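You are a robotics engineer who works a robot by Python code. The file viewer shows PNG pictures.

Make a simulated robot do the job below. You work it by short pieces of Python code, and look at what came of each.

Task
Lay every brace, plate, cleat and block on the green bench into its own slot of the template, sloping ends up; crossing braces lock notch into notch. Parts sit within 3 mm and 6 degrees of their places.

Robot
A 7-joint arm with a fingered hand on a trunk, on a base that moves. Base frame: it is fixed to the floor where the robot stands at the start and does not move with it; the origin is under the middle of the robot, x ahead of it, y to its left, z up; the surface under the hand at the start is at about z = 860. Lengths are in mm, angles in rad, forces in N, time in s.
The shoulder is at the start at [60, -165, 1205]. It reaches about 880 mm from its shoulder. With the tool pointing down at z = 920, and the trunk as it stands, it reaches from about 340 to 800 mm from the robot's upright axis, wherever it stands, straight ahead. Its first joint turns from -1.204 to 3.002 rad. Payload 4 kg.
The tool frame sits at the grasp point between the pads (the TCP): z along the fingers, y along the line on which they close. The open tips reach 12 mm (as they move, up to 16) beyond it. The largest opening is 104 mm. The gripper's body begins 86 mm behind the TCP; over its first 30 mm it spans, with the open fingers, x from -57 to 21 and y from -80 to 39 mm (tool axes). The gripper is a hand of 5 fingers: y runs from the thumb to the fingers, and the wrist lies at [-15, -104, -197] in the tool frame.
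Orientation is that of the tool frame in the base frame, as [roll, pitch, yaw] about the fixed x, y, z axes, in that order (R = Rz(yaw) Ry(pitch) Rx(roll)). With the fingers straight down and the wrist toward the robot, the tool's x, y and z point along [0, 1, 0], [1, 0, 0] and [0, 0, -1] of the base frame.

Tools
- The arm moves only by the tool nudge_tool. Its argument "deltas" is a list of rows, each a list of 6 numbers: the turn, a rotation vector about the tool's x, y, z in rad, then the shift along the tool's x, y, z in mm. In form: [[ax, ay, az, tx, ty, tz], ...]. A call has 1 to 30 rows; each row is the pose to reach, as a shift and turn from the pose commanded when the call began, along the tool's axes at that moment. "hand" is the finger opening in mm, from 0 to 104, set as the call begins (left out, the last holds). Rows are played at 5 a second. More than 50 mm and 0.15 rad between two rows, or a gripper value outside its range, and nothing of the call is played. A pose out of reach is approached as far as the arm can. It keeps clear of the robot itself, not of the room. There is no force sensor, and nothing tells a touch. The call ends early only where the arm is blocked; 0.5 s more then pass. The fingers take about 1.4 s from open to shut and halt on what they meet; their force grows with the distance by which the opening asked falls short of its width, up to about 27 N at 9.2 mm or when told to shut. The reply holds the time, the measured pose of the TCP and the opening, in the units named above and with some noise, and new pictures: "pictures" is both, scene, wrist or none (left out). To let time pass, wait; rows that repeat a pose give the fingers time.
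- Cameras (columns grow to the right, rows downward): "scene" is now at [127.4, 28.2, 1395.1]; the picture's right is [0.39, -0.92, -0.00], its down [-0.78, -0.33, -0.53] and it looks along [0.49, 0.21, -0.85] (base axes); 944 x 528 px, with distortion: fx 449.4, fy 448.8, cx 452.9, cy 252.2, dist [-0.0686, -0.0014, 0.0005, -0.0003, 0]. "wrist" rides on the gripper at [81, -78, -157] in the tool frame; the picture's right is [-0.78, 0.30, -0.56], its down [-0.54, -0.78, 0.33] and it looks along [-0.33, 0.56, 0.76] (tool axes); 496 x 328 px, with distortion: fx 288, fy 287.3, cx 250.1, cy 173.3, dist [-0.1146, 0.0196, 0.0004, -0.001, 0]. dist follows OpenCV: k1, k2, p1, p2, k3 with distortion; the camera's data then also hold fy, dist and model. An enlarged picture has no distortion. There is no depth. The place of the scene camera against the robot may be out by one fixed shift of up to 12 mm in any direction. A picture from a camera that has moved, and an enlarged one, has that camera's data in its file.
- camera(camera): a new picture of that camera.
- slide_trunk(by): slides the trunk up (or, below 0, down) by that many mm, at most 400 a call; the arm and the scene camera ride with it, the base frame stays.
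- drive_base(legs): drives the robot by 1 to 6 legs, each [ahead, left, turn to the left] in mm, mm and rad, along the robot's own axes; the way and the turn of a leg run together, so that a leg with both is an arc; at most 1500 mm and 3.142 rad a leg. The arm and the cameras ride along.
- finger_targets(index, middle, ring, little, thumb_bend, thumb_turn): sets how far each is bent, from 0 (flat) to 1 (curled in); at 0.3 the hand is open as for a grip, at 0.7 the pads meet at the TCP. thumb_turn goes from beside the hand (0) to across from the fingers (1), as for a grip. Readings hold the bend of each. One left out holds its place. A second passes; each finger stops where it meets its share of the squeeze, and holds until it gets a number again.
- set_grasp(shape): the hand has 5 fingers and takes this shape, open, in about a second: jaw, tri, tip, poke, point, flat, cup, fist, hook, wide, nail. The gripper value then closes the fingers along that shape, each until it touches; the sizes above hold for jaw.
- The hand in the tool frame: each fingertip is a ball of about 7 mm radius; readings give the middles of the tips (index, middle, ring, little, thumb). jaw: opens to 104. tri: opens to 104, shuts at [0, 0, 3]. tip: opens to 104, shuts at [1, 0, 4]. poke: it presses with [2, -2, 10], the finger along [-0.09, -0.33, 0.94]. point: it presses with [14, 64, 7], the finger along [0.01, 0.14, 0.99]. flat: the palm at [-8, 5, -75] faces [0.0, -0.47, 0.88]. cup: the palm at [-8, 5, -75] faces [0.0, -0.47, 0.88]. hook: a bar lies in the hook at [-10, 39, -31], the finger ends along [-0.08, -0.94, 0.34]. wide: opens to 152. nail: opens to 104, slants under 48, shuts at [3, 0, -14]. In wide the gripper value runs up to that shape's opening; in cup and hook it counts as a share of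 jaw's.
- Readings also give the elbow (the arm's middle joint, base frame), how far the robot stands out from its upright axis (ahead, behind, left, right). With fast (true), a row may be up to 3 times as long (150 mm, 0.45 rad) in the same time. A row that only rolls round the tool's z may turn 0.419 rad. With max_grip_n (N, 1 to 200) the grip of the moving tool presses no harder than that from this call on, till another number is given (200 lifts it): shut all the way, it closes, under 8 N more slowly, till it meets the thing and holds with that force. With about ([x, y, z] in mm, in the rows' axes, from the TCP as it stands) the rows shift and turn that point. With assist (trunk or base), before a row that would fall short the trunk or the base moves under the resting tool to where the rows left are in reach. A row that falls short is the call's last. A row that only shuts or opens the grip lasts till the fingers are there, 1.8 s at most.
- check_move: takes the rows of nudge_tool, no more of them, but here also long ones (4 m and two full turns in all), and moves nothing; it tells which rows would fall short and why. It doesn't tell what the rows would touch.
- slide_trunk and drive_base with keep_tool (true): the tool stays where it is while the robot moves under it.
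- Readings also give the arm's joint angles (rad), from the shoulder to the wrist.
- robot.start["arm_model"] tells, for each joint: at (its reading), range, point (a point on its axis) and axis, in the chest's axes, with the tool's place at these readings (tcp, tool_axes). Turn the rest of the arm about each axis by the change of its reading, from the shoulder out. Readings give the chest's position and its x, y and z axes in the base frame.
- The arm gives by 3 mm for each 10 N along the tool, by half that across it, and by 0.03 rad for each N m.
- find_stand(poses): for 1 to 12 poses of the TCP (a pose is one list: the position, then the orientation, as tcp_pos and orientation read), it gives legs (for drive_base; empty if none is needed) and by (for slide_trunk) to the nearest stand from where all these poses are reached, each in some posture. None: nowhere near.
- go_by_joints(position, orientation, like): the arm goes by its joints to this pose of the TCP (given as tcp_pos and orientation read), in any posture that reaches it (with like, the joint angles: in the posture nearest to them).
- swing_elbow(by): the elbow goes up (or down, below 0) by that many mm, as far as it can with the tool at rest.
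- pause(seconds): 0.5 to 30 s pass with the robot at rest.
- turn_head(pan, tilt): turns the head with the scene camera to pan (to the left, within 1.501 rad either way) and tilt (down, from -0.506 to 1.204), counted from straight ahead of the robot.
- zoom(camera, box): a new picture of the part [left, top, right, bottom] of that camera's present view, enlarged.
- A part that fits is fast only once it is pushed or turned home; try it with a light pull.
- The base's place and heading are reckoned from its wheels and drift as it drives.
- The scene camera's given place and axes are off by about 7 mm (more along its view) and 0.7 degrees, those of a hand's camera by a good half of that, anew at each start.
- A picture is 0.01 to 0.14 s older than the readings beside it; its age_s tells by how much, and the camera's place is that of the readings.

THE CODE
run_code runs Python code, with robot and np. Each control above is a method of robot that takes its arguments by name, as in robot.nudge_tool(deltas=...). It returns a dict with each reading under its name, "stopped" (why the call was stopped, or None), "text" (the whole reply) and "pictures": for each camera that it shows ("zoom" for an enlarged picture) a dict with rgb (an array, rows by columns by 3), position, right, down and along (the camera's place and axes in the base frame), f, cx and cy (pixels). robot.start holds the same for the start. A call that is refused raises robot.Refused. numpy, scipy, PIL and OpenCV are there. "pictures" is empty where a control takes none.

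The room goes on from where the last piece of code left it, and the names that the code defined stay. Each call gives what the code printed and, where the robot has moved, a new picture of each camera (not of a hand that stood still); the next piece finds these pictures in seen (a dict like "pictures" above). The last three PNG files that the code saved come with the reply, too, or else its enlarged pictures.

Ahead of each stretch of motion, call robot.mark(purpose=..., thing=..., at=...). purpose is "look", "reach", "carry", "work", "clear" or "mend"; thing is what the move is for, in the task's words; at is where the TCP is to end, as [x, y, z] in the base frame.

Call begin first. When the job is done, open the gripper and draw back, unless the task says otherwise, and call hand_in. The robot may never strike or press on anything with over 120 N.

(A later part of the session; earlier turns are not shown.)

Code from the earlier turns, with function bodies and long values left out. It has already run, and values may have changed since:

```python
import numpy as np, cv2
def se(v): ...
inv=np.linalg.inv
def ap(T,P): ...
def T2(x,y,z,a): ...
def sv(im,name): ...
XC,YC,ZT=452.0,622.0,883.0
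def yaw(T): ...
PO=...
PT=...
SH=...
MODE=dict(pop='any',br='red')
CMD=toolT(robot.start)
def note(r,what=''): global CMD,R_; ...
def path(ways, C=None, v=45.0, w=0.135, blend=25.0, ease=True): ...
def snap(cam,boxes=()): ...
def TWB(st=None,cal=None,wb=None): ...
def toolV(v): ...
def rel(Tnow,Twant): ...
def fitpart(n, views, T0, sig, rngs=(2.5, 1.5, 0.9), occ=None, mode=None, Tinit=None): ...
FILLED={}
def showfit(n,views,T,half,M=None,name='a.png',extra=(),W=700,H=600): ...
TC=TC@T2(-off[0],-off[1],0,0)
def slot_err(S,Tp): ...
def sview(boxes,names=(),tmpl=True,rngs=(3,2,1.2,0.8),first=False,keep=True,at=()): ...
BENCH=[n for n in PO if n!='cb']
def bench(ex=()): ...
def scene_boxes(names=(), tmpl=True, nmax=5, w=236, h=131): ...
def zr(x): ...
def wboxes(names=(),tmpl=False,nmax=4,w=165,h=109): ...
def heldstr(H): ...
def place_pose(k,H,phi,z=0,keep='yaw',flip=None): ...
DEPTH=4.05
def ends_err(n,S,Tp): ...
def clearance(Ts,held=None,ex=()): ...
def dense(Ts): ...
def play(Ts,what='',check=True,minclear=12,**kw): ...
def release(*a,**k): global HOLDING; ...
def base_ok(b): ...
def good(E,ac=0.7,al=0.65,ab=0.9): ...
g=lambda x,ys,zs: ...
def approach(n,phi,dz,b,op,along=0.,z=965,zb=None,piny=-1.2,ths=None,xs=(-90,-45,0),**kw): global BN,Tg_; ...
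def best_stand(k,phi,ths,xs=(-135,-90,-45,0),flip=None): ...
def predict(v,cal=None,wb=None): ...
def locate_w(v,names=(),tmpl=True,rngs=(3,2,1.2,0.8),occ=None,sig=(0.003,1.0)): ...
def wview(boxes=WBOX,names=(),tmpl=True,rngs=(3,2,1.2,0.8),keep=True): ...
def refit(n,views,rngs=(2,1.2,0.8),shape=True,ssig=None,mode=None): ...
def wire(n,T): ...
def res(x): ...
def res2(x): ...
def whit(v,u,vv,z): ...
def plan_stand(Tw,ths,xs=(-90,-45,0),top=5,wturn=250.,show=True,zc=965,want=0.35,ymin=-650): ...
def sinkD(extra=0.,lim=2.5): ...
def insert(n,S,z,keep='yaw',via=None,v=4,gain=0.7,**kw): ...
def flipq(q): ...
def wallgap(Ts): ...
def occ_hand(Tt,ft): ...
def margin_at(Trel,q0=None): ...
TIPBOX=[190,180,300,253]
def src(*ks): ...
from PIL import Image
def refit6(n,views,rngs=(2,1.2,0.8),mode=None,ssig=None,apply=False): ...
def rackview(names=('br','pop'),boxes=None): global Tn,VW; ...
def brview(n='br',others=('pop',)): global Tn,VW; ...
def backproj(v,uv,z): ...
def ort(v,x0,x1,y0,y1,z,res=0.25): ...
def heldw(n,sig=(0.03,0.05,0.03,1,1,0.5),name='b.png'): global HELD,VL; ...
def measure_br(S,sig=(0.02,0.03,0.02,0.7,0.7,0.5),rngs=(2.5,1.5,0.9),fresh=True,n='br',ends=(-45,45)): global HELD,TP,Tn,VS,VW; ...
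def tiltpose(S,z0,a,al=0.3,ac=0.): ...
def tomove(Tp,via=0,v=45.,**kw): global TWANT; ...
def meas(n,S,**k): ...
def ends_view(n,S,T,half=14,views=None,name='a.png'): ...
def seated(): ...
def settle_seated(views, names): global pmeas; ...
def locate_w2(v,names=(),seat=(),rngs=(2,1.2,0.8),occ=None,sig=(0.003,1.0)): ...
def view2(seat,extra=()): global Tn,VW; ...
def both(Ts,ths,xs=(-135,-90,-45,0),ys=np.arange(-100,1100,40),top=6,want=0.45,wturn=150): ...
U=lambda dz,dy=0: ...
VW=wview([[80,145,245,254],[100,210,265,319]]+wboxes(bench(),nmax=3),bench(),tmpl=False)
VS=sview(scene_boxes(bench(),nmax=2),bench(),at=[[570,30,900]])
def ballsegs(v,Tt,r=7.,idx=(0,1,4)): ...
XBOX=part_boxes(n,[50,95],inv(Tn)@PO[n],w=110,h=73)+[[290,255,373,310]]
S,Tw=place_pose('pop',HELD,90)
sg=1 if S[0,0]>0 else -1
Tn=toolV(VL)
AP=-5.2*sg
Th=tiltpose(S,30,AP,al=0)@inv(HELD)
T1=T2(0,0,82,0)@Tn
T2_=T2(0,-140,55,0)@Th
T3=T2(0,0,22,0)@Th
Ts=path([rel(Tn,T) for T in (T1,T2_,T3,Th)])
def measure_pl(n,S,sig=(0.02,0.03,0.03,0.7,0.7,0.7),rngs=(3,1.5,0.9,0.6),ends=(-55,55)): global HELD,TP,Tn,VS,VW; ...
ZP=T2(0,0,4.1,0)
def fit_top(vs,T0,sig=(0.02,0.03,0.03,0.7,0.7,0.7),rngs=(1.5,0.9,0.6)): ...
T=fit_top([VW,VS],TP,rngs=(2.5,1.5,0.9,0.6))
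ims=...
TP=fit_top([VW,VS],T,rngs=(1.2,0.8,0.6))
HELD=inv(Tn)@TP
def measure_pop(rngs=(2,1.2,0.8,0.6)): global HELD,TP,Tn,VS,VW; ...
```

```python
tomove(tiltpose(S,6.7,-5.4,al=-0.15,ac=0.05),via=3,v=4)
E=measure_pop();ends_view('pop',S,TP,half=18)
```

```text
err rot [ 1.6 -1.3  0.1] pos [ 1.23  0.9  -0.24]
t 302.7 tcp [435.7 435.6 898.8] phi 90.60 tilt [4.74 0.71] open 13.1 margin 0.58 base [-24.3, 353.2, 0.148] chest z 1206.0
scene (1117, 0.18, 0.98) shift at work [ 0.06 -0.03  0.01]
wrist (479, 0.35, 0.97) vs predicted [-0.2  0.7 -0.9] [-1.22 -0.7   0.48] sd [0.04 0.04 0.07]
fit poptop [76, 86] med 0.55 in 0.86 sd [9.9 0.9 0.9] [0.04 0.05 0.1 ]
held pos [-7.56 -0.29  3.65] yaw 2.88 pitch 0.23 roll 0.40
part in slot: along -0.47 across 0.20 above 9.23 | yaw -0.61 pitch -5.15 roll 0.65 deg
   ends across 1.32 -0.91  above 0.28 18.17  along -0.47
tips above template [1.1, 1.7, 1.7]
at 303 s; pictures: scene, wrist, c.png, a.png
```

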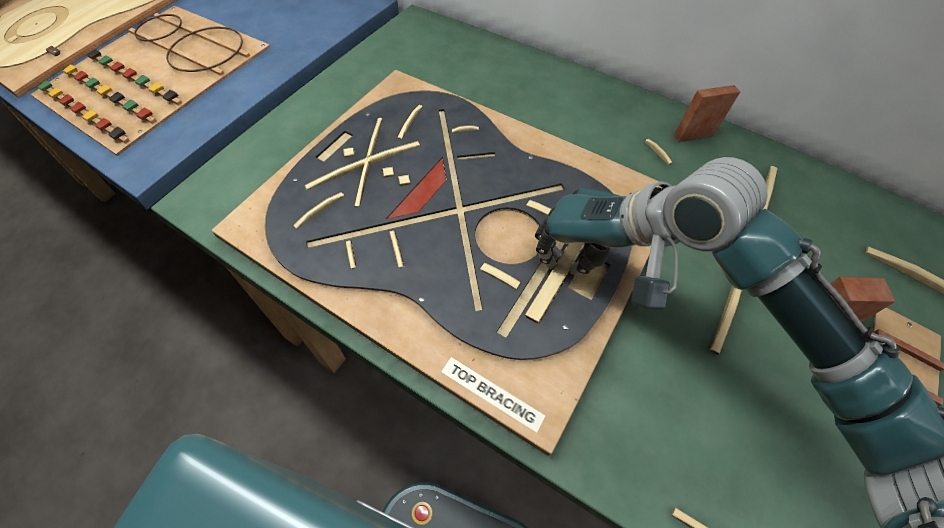

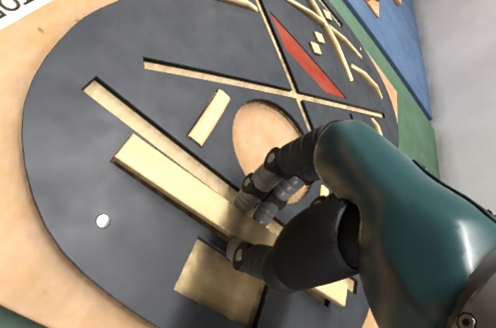

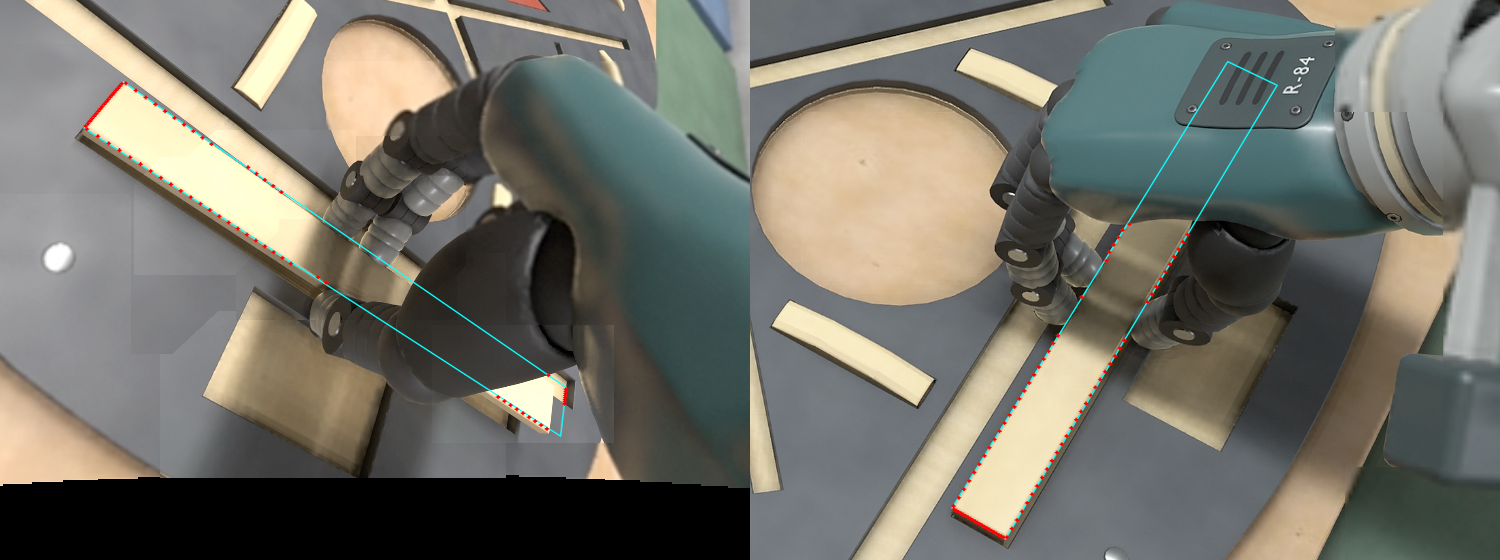

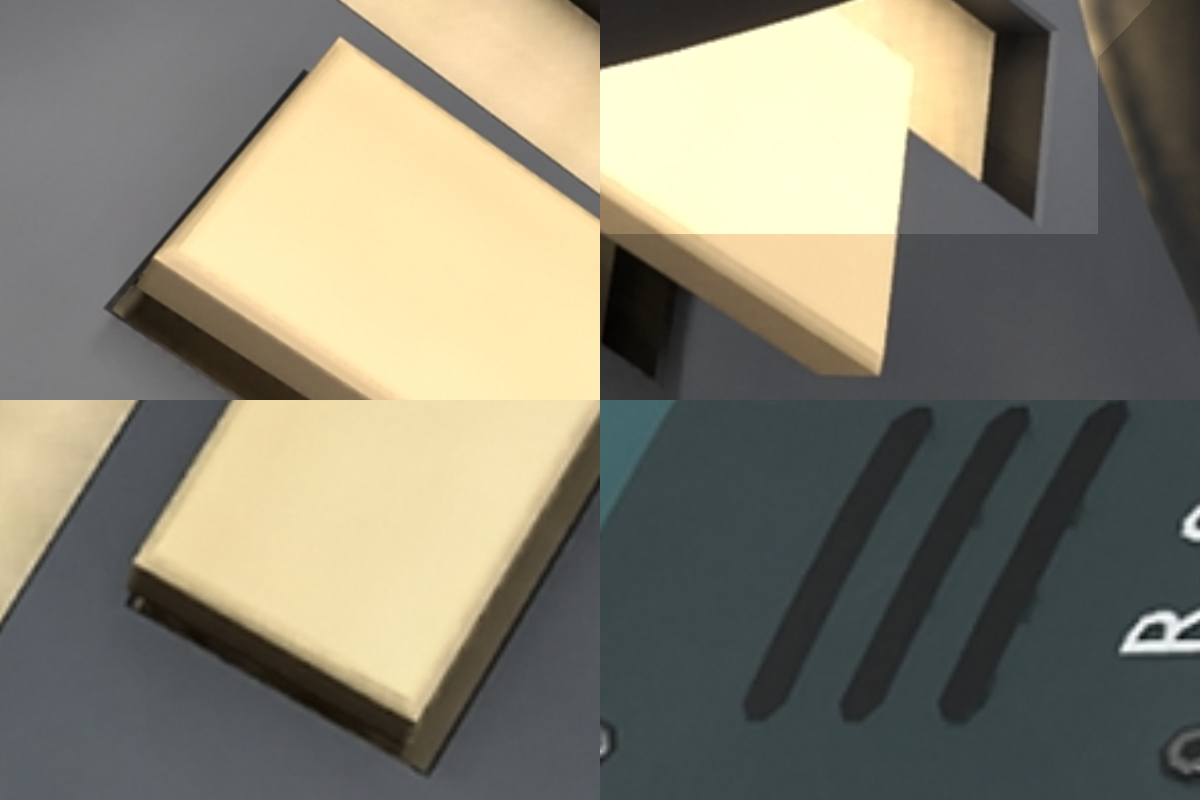

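```python
T0=S@T2(-0.6,0.7,6.9,np.radians(-0.3))@se([0,np.radians(-3.9),0,0,0,0])
TP=fit_top([VW,VS],T0,rngs=(1.5,0.9,0.6));HELD=inv(Tn)@TP;print(heldstr(HELD));print(slot_err(S,TP));E=ends_err('pop',S,TP)
```

```text
fit poptop [104, 87] med 0.35 in 0.95 sd [5.8 0.7 0.5] [0.04 0.04 0.07]
pos [-7.39 -0.04  6.23] yaw 2.69 pitch -1.50 roll 1.32
part in slot: along -0.43 across 0.49 above 6.65 | yaw -0.43 pitch -3.46 roll -0.35 deg
   ends across 1.22 -0.23  above 0.63 12.67  along -0.43
at 303 s; pictures: c.png
```

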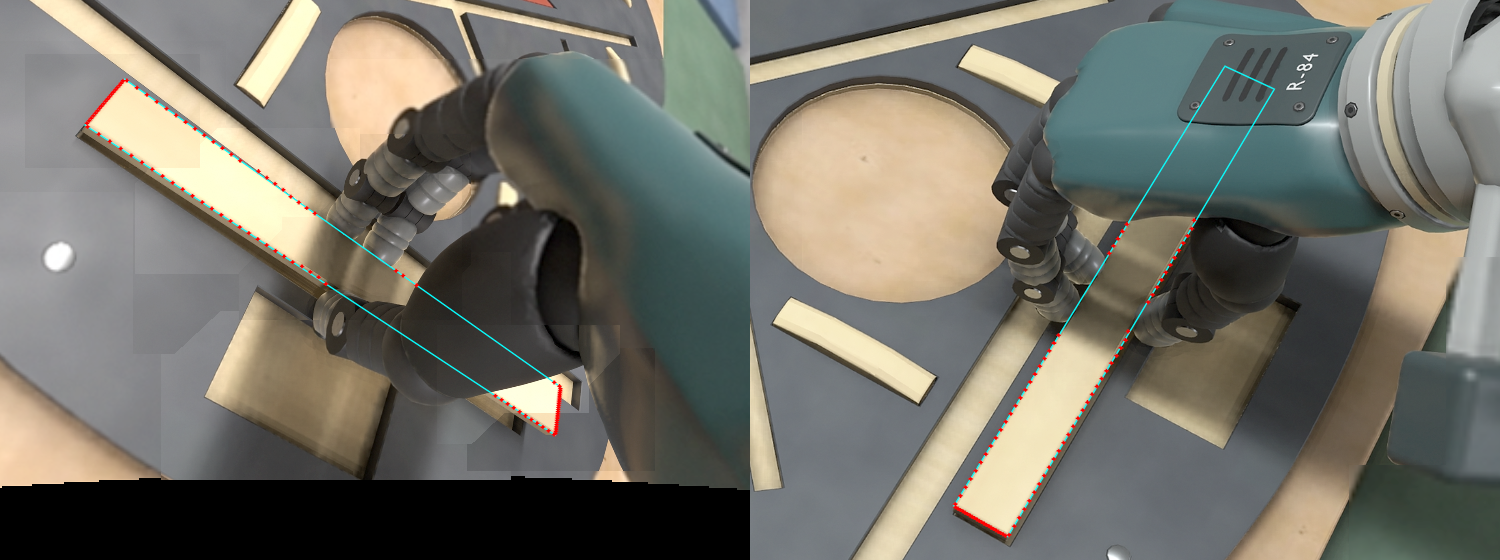

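```python
C_=S@T2(0,0,6.6,0);D=C_@T2(0.25,-0.55,0,np.radians(0.5))@se([0,np.radians(-0.8),0,0,0,0])@inv(C_)
play([rel(Tn,D@Tn)],'shift pop')
HELD=HELD@se([0,np.radians(-0.8),0,0,0,0])
E=measure_pop();ends_view('pop',S,TP,half=18)
```

```text
err rot [-1.4  2.9  1.8] pos [ 0.14  0.63 -0.02]
t 303.2 tcp [435.7 435.6 898.7] phi 91.02 tilt [5.36 0.81] open 13.2 margin 0.58 base [-24.3, 353.2, 0.148] chest z 1206.1
scene (1120, 0.18, 0.98) shift at work [ 0.16 -0.06 -0.1 ]
wrist (478, 0.36, 0.97) vs predicted [-0.1  0.6 -0.8] [-0.12  0.29  0.58] sd [0.04 0.04 0.07]
fit poptop [106, 87] med 0.23 in 0.95 sd [5.5 0.6 0.5] [0.04 0.04 0.07]
held pos [-7.31 -0.04  6.27] yaw 3.06 pitch -1.99 roll 1.30
part in slot: along -0.46 across 0.53 above 6.66 | yaw -0.39 pitch -3.47 roll -0.35 deg
   ends across 1.19 -0.12  above 0.61 12.70  along -0.46
tips above template [1.0, 1.8, 1.7]
at 303 s; pictures: scene, wrist, c.png, a.png
```

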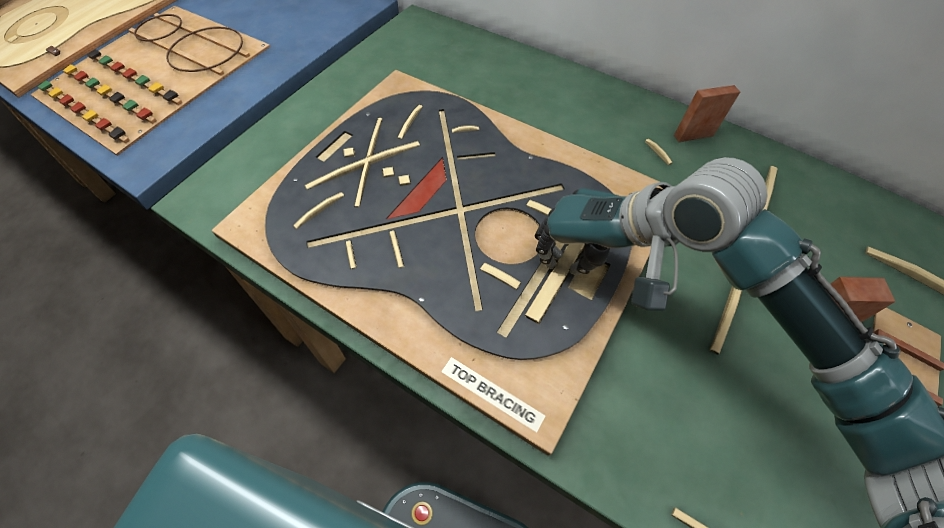

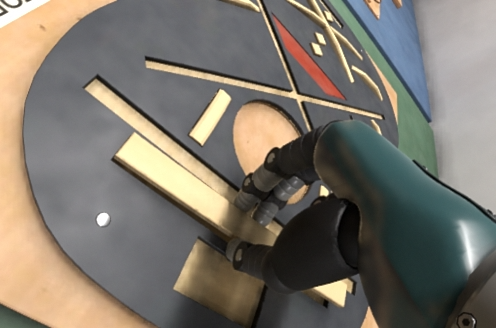

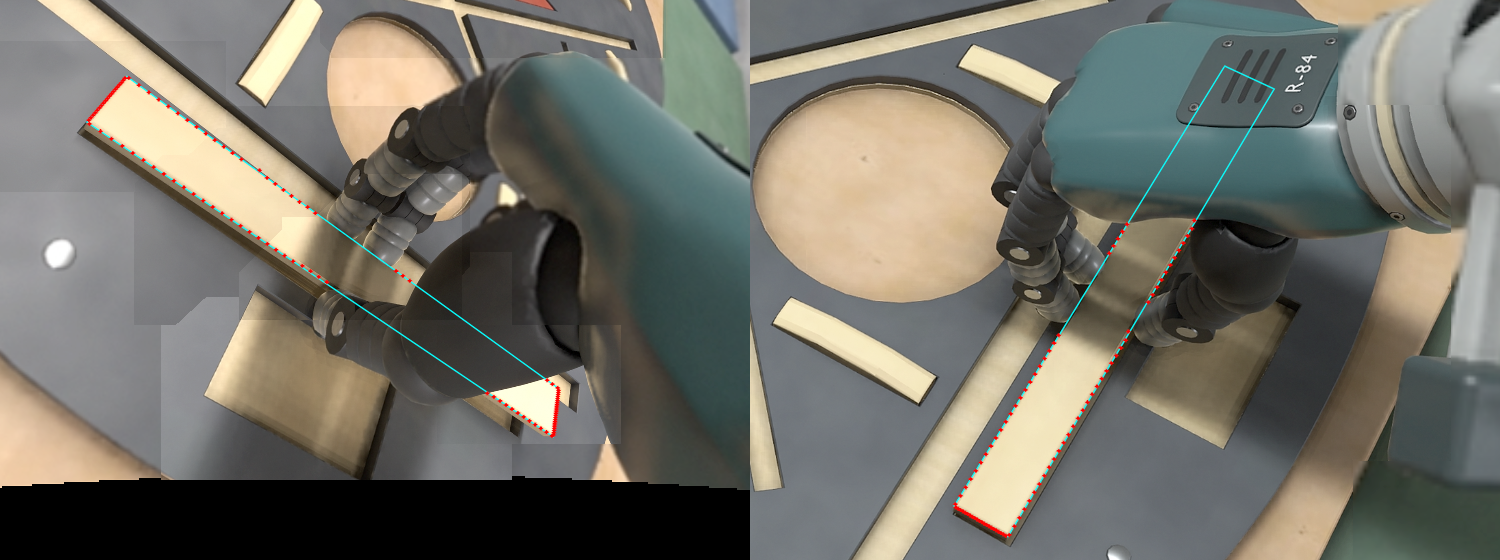

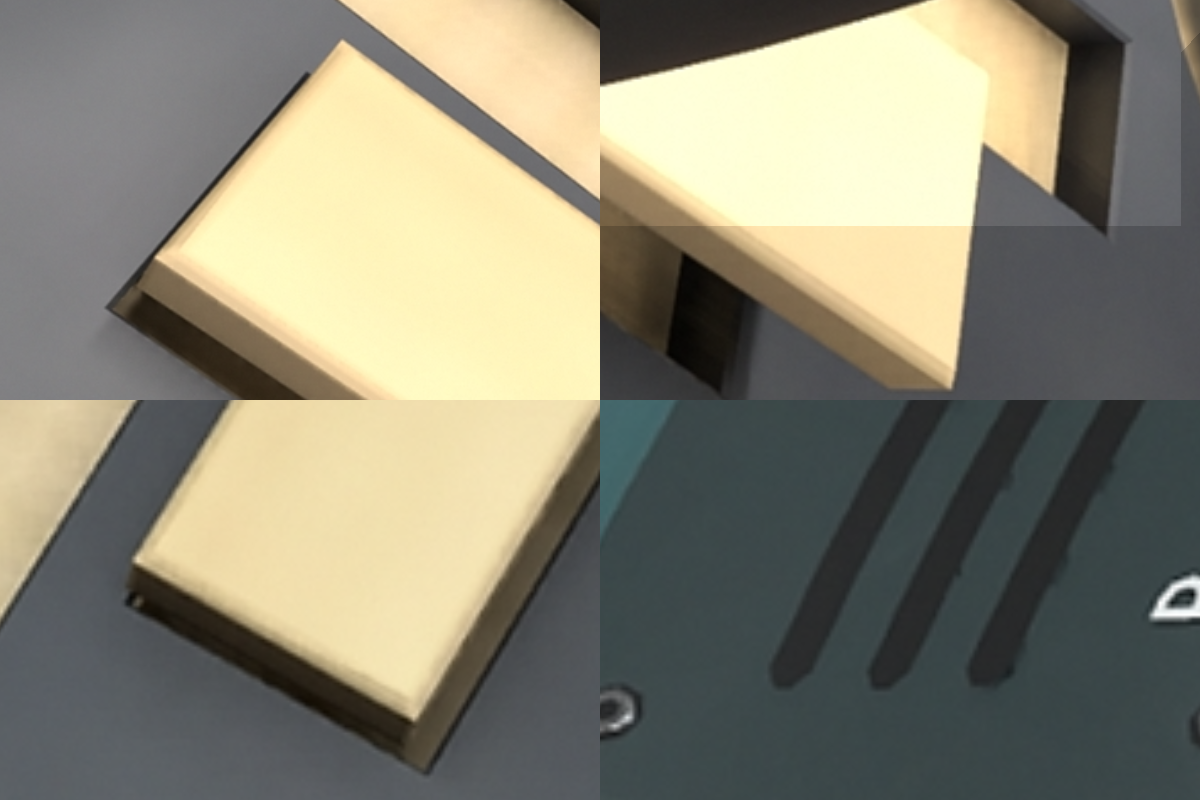

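```python
C_=S@T2(0,0,6.6,0);D=C_@T2(0.3,-1.0,0.2,np.radians(0.3))@inv(C_)
play([rel(Tn,D@Tn)],'shift pop')
HELD=HELD@se([0,np.radians(-0.6),0,0,0,0])
E=measure_pop(rngs=(3,1.5,0.8,0.6));ends_view('pop',S,TP,half=18)
```

```text
err rot [ 0.5 -0.1  5.2] pos [ 0.54 -0.23 -0.35]
t 303.5 tcp [435.4 434.3 899.2] phi 91.02 tilt [5.36 0.81] open 13.0 margin 0.58 base [-24.3, 353.3, 0.148] chest z 1206.5
scene (1128, 0.17, 0.97) shift at work [ 0.13 -0.02 -0.03]
wrist (465, 0.37, 0.97) vs predicted [ 1.3  0.3 -0.4] [-0.4  -1.29 -0.13] sd [0.04 0.05 0.07]
fit poptop [105, 86] med 0.29 in 0.86 sd [6.  0.7 0.5] [0.04 0.04 0.07]
held pos [-7.28  0.19  6.36] yaw 4.22 pitch -1.88 roll 1.44
part in slot: along -0.39 across 0.11 above 6.73 | yaw -1.47 pitch -3.65 roll -0.46 deg
   ends across 2.64 -2.41  above 0.37 13.10  along -0.39
tips above template [0.6, 2.0, 3.0]
at 304 s; pictures: scene, wrist, c.png, a.png
```

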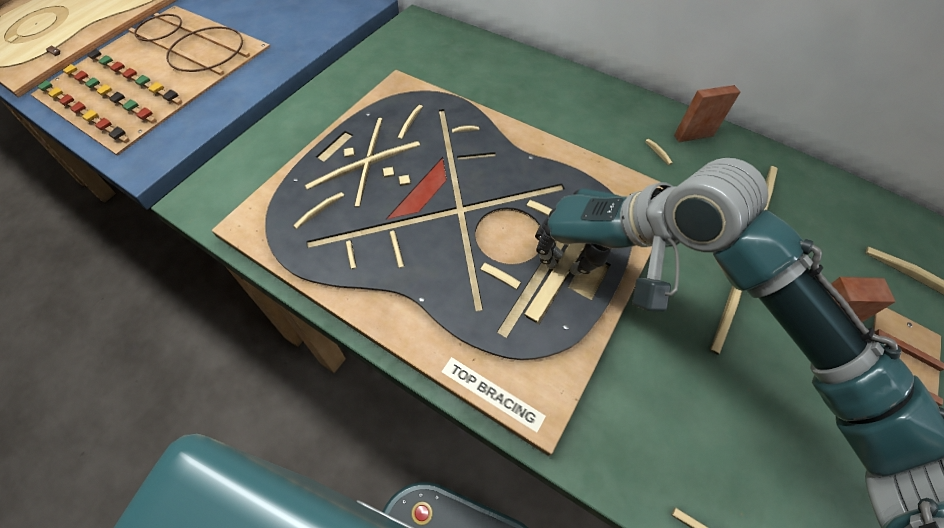

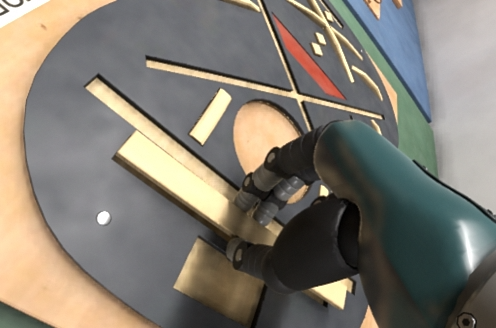

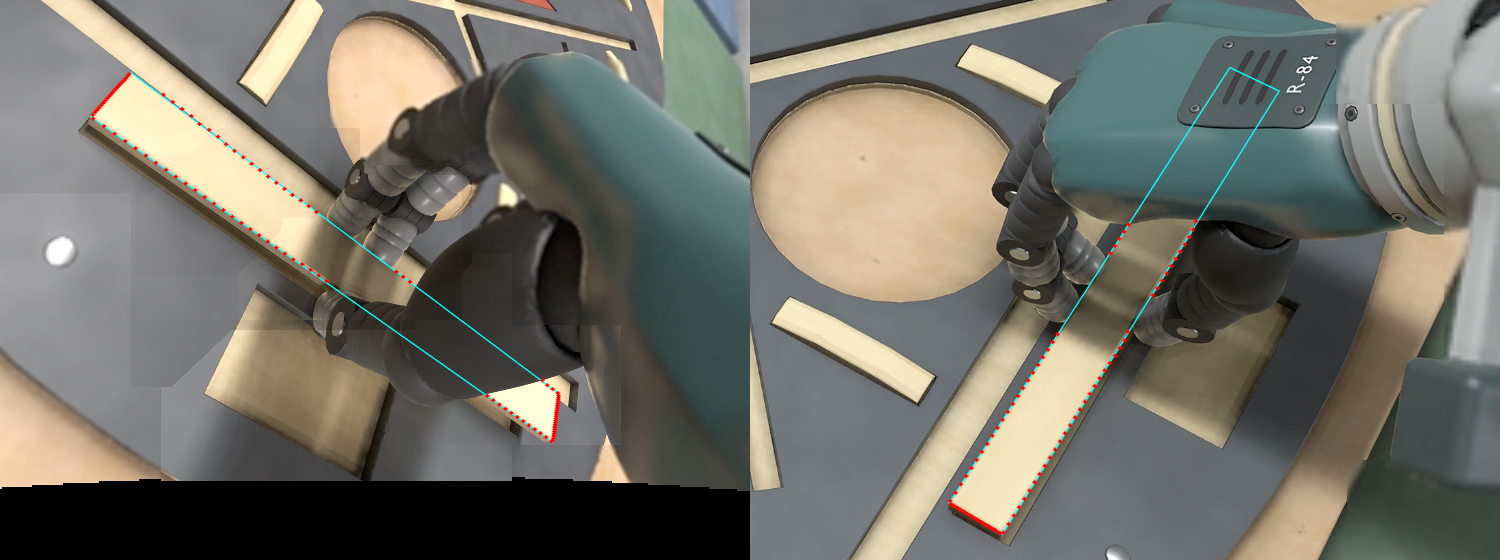

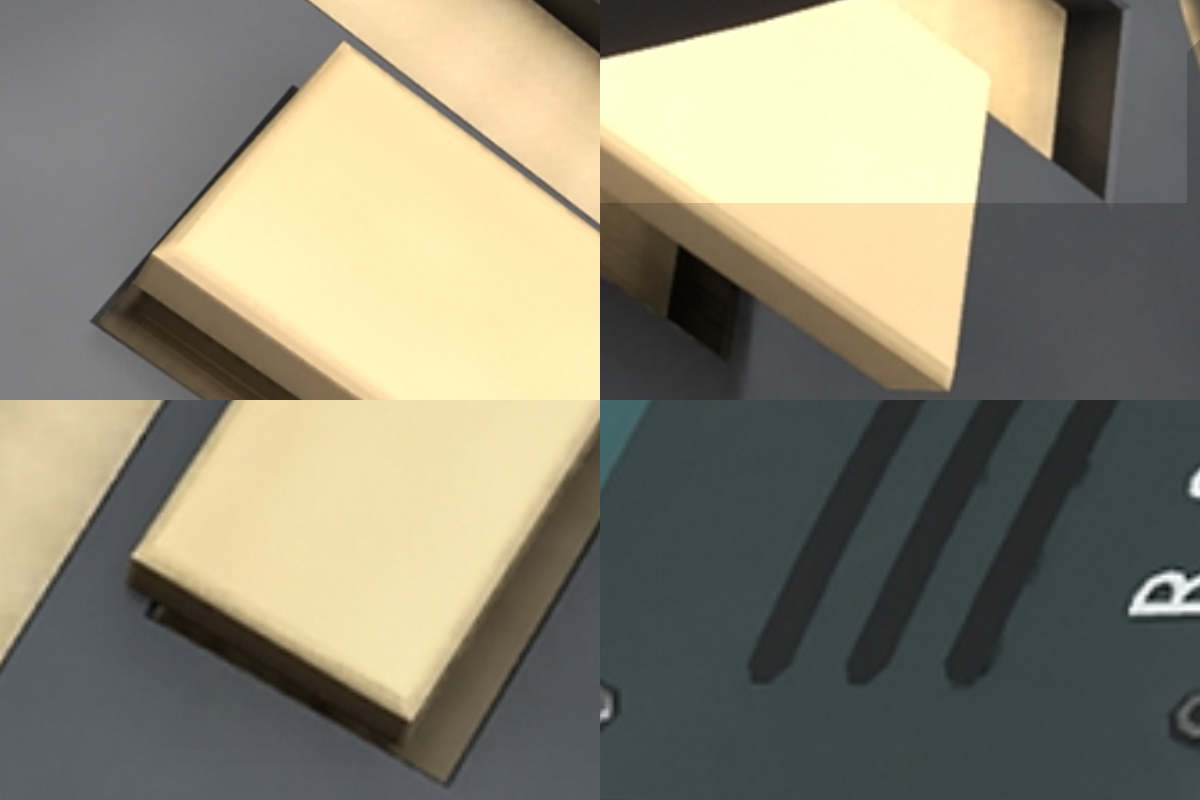

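```python
robot.mark(purpose='mend',thing='plate',at=zr(CMD[:3,3]))
play([T2(0,0,z,0)@CMD for z in (2.5,5.5)],'lift pop')
HELD=HELD@T2(0,0,0,np.radians(0.7))@se([0,np.radians(-0.5),0,0,0,0])
E=measure_pop(rngs=(3,1.5,0.8,0.6));print(R_['fingertips'])
```

```text
err rot [ -2.9   0.1 -10. ] pos [-0.79 -1.74  1.96]
t 304.3 tcp [436.4 432.6 902.8] phi 91.60 tilt [5.35 0.98] open 13.0 margin 0.58 base [-24.3, 353.2, 0.148] chest z 1208.9
scene (1138, 0.19, 0.94) shift at work [ 0.13  0.02 -0.05]
wrist (481, 0.36, 0.96) vs predicted [-1.3  0.8  1.4] [-0.47  0.22  0.76] sd [0.05 0.05 0.08]
fit poptop [106, 86] med 0.32 in 0.91 sd [5.9 0.7 0.5] [0.05 0.04 0.08]
held pos [-7.17 -0.02  6.01] yaw 4.44 pitch -1.07 roll 1.74
part in slot: along -0.11 across -1.63 above 11.37 | yaw -1.22 pitch -4.41 roll -0.64 deg
   ends across 0.46 -3.71  above 3.69 19.04  along -0.11
tips above template [5.0, 6.3, 7.3]
[[9.1, 16.2, 4.1], [-8.2, 14.1, 4.4], [-25.3, -5.4, -61.9], [-36.9, -6.0, -68.5], [0.8, -15.5, 2.1]]
at 304 s; pictures: scene, wrist, c.png
```

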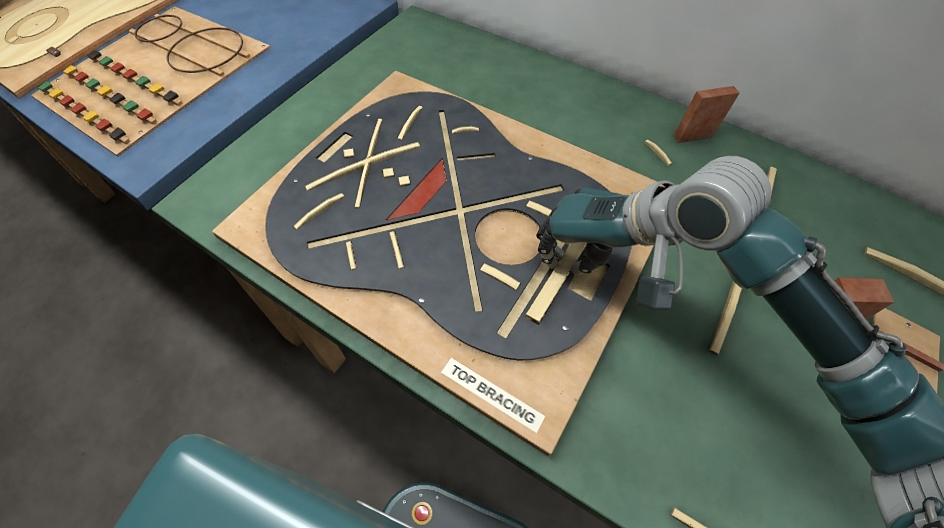

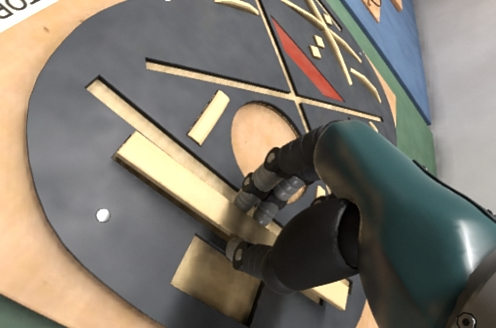

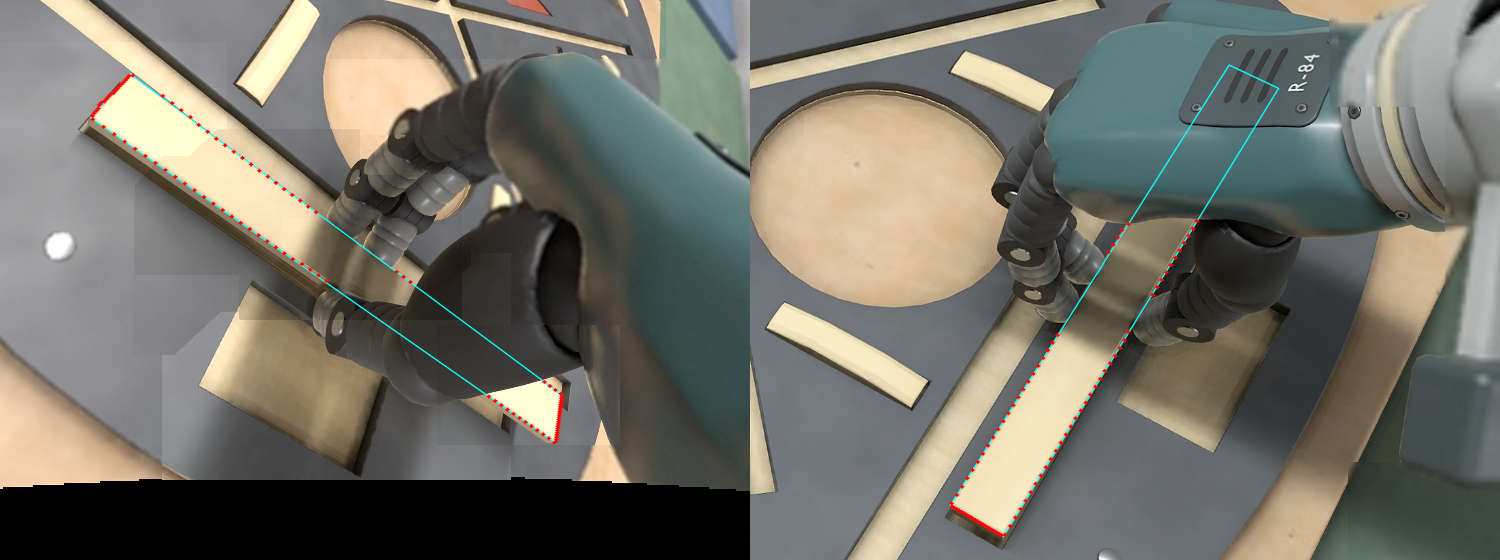

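```python
robot.mark(purpose='carry',thing='plate',at=zr(CMD[:3,3]))
play([rel(Tn,tiltpose(S,z,a,al=-0.2)@inv(HELD)) for z,a in ((11.6,-5.2),(11.4,-5.8),(9.2,-6.4))],'slot pop')
E=measure_pop(rngs=(3,1.5,0.8,0.6));ends_view('pop',S,TP,half=18)
```

```text
err rot [ 4.5  0.4 -1. ] pos [-1.37  1.56 -1.24]
t 305.1 tcp [437.3 435.6 901.8] phi 92.91 tilt [7.31 1.36] open 13.2 margin 0.57 base [-24.3, 353.2, 0.148] chest z 1208.9
scene (1137, 0.2, 0.96) shift at work [ 0.07 -0.08 -0.07]
wrist (494, 0.35, 0.95) vs predicted [ 0.3 -0.4  1.1] [-0.65 -1.3  -0.92] sd [0.04 0.05 0.08]
fit poptop [102, 81] med 0.25 in 0.92 sd [5.5 0.6 0.5] [0.06 0.04 0.08]
held pos [-7.24  0.04  6.09] yaw 4.35 pitch -1.04 roll 1.34
part in slot: along 0.14 across 0.37 above 9.26 | yaw 0.15 pitch -6.47 roll 0.29 deg
   ends across 0.14 0.59  above -1.99 20.50  along 0.14
tips above template [2.4, 4.3, 3.2]
at 305 s; pictures: scene, wrist, c.png, a.png
```

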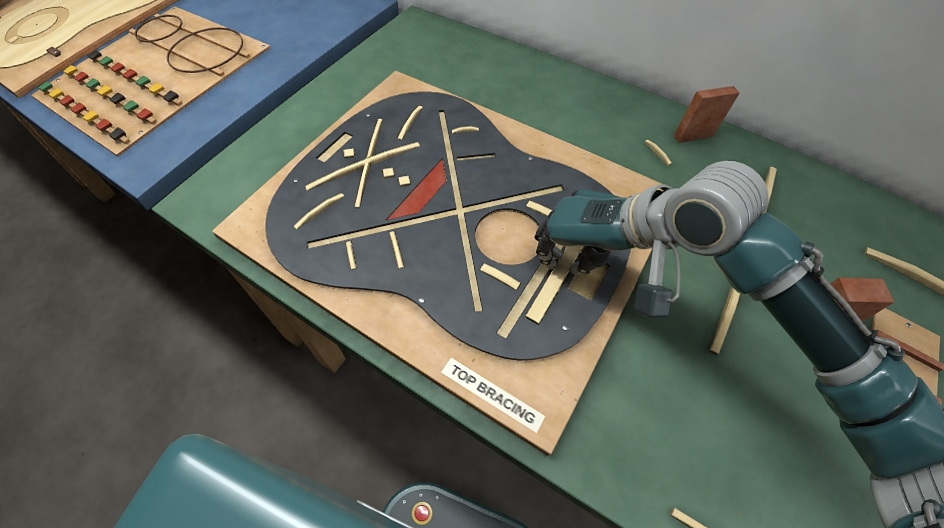

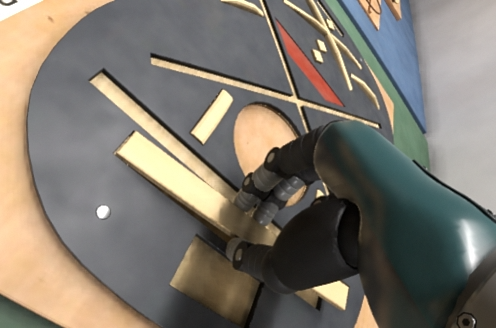

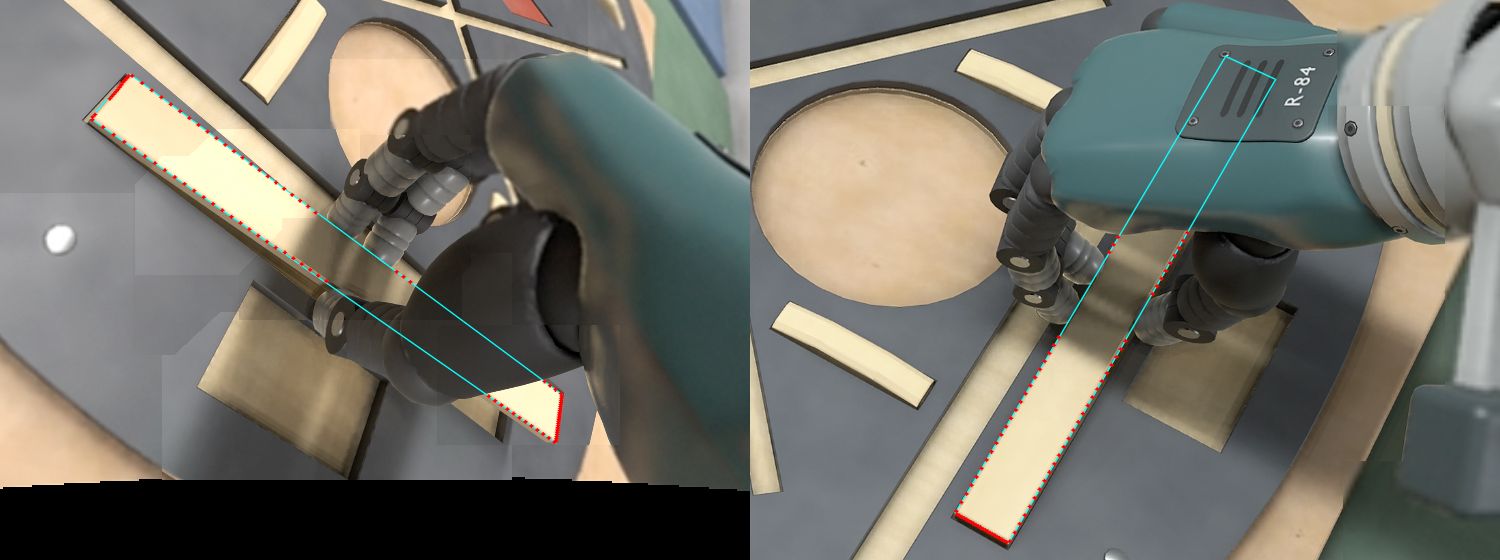

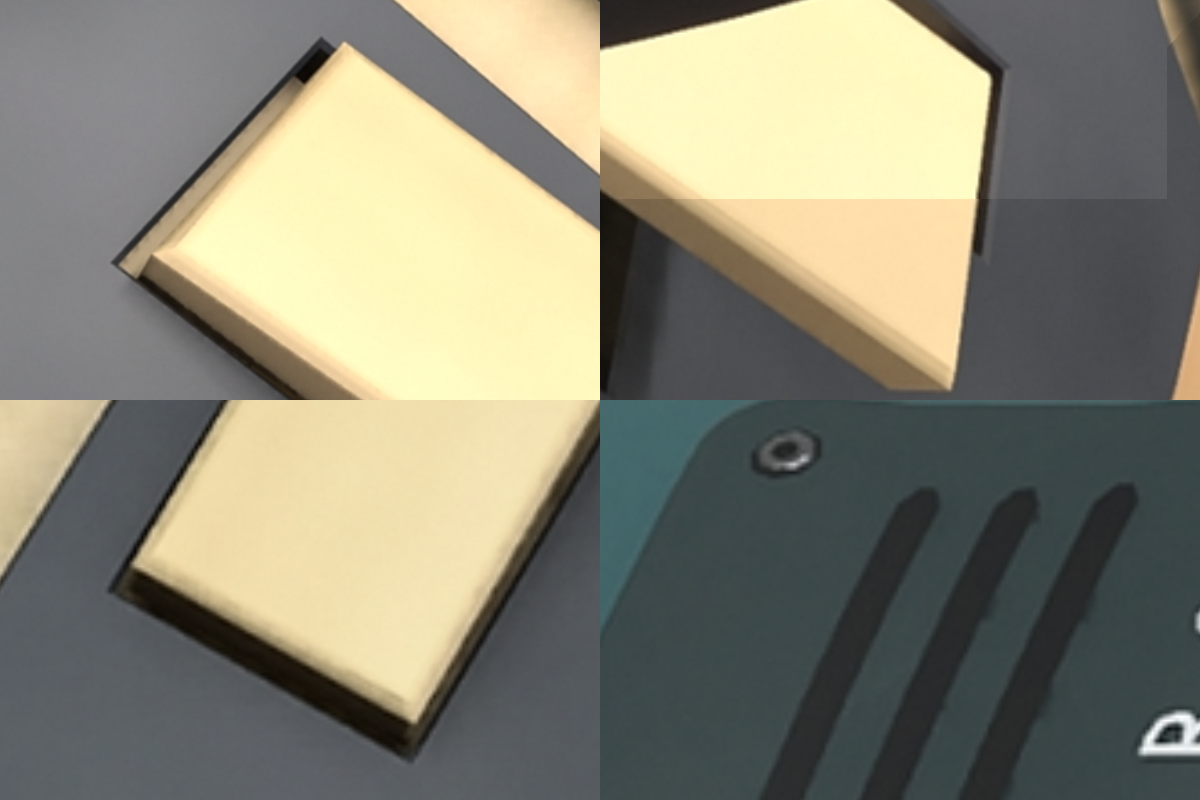

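```python
D=S@T2(-0.65,-0.3,0,0)@inv(S)
play([rel(Tn,D@Tn)],'shift pop')
E=measure_pop(rngs=(2,1.2,0.8,0.6))
if abs(E[:,1]).max()<0.8 and E[0,2]<-0.8 and -0.9<E[:,0].mean()<0.2:
    HOLDING=None
    robot.mark(purpose='clear',thing='plate',at=zr(CMD[:3,3]+[0,0,85]))
    play([CMD],'open pop',hand=23);FILLED['pop']='pop';Sf=S@T2(0,0,-DEPTH,0);PO['pop']=Sf
    VW=VWp=wview(wboxes(bench(),True,nmax=3)+[TIPBOX]+XBOX,bench());Tn=toolV(VW)
    VS=sview(scene_boxes(bench(),nmax=2),bench(),at=[ap(Sf,[x,0,3]) for x in (-70,0)])
    T=fit_top([VW,VS],Sf,sig=(0.03,0.03,0.01,0.5,0.5,2),rngs=(1.2,0.7));print(slot_err(Sf,T));ends_view('pop',S,Sf,half=18)
```

```text
err rot [ 0. -0.  0.] pos [ 0.67 -0.49  0.01]
t 305.9 tcp [436.  434.8 901.7] phi 92.91 tilt [7.31 1.36] open 11.8 margin 0.56 base [-24.3, 353.3, 0.148] chest z 1208.9
scene (1148, 0.21, 0.95) shift at work [ 0.08  0.03 -0.08]
wrist (499, 0.35, 0.93) vs predicted [1.9 1.7 1.4] [-0.1  -1.34  0.9 ] sd [0.05 0.05 0.08]
fit poptop [108, 82] med 0.15 in 0.95 sd [5.7 0.6 0.5] [0.04 0.04 0.07]
held pos [-7.43 -0.09  6.33] yaw 4.23 pitch -1.15 roll 0.14
part in slot: along -0.69 across 0.12 above 9.30 | yaw 0.31 pitch -6.32 roll 1.46 deg
   ends across -0.28 0.52  above -1.69 20.28  along -0.69
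tips above template [2.6, 4.6, 3.4]
err rot [0. 0. 0.] pos [ 0.02 -0.1   0.1 ]
t 307.4 tcp [436.  434.7 901.6] phi 92.91 tilt [7.31 1.36] open 23.3 margin 0.56 base [-24.3, 353.2, 0.148] chest z 1208.9
wrist (502, 0.36, 0.95) vs predicted [2.  1.8 1.3] [-0.12 -1.45  0.87] sd [0.06 0.06 0.11]
scene (1105, 0.27, 0.97) shift at work [ 0.   -0.08 -0.01]
fit poptop [94, 102] med 0.15 in 0.85 sd [5.8 2.1 0.9] [0.09 0.06 0.13]
part in slot: along -0.03 across -0.01 above -0.06 | yaw 0.01 pitch 0.03 roll 0.23 deg
at 307 s; pictures: scene, wrist, c.png, a.png
```

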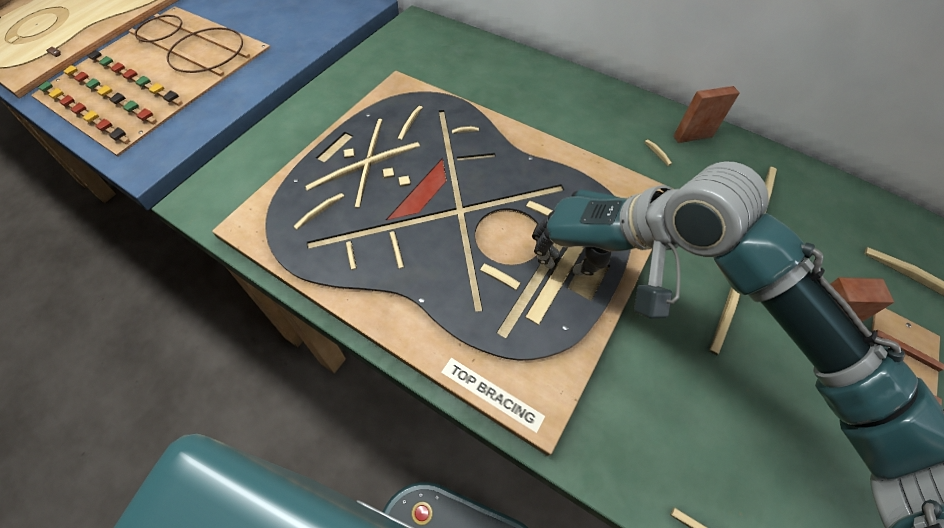

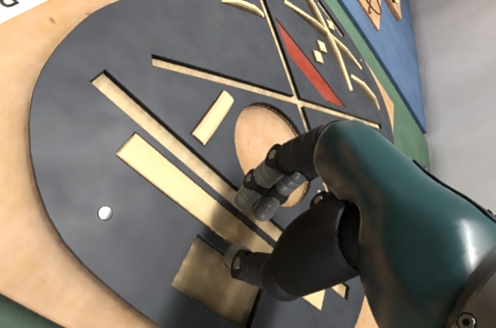

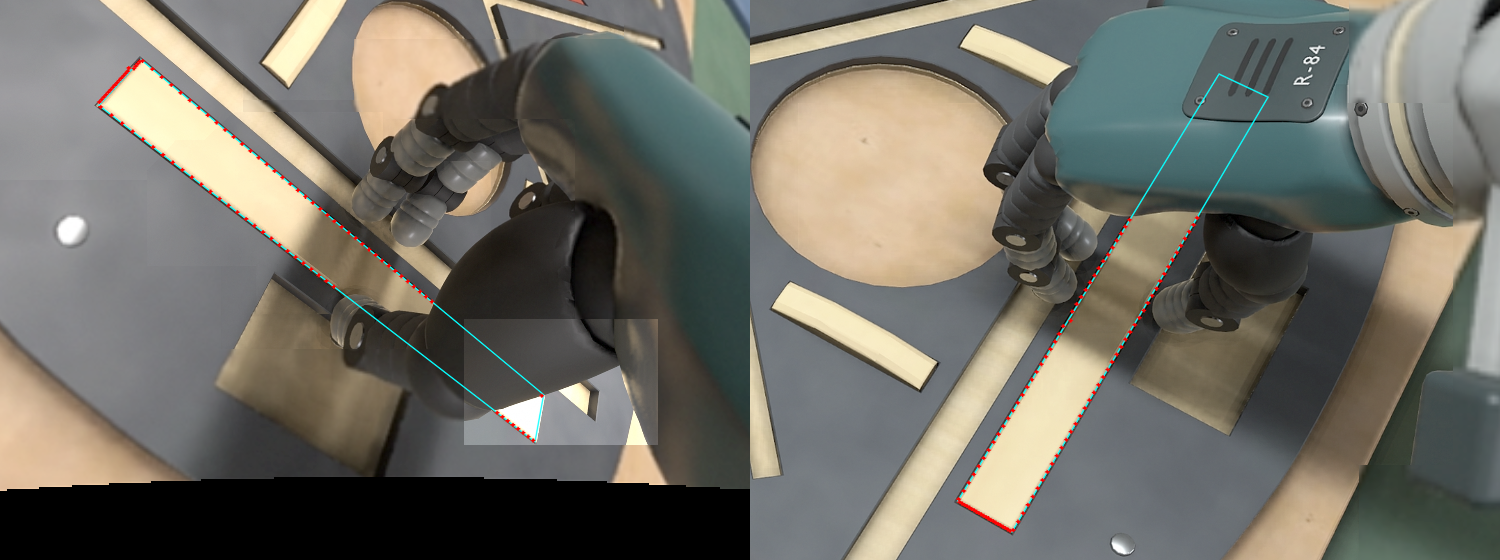

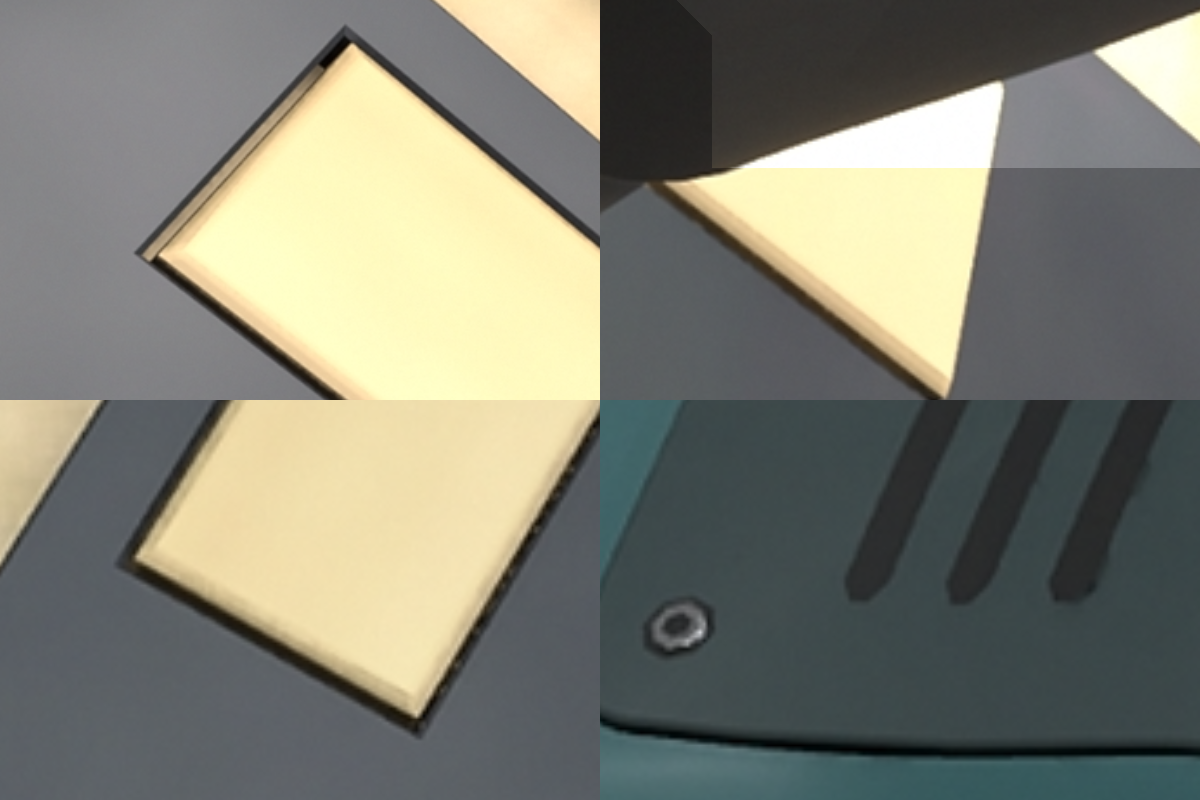

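```python
for a in (0.6,1.2):
    T=fit_top([VW,VS],Sf@T2(0.3,0,np.radians(a)*100,0)@se([0,-np.radians(a),0,0,0,0]),sig=(0.03,0.03,0.01,0.5,0.5,2),rngs=(1.5,0.9,0.6));print(slot_err(Sf,T));ends_err('pop',Sf,T)
r=robot.zoom(camera='wrist',box=[280,268,363,323]);Image.fromarray(r['pictures']['zoom']['rgb']).resize((992,656),Image.LANCZOS).save('a.png')
```

```text
fit poptop [100, 101] med 0.23 in 0.93 sd [5.6 0.7 0.5] [0.06 0.04 0.08]
part in slot: along 0.14 across -0.12 above 0.17 | yaw -0.11 pitch -0.25 roll 0.18 deg
   ends across 0.07 -0.31  above -0.26 0.60  along 0.14
fit poptop [93, 101] med 0.13 in 0.86 sd [5.8 2.1 0.9] [0.08 0.06 0.13]
part in slot: along 0.01 across -0.03 above -0.02 | yaw -0.01 pitch -0.02 roll 0.25 deg
   ends across -0.01 -0.05  above -0.06 0.02  along 0.01
at 307 s; pictures: c.png, a.png
```

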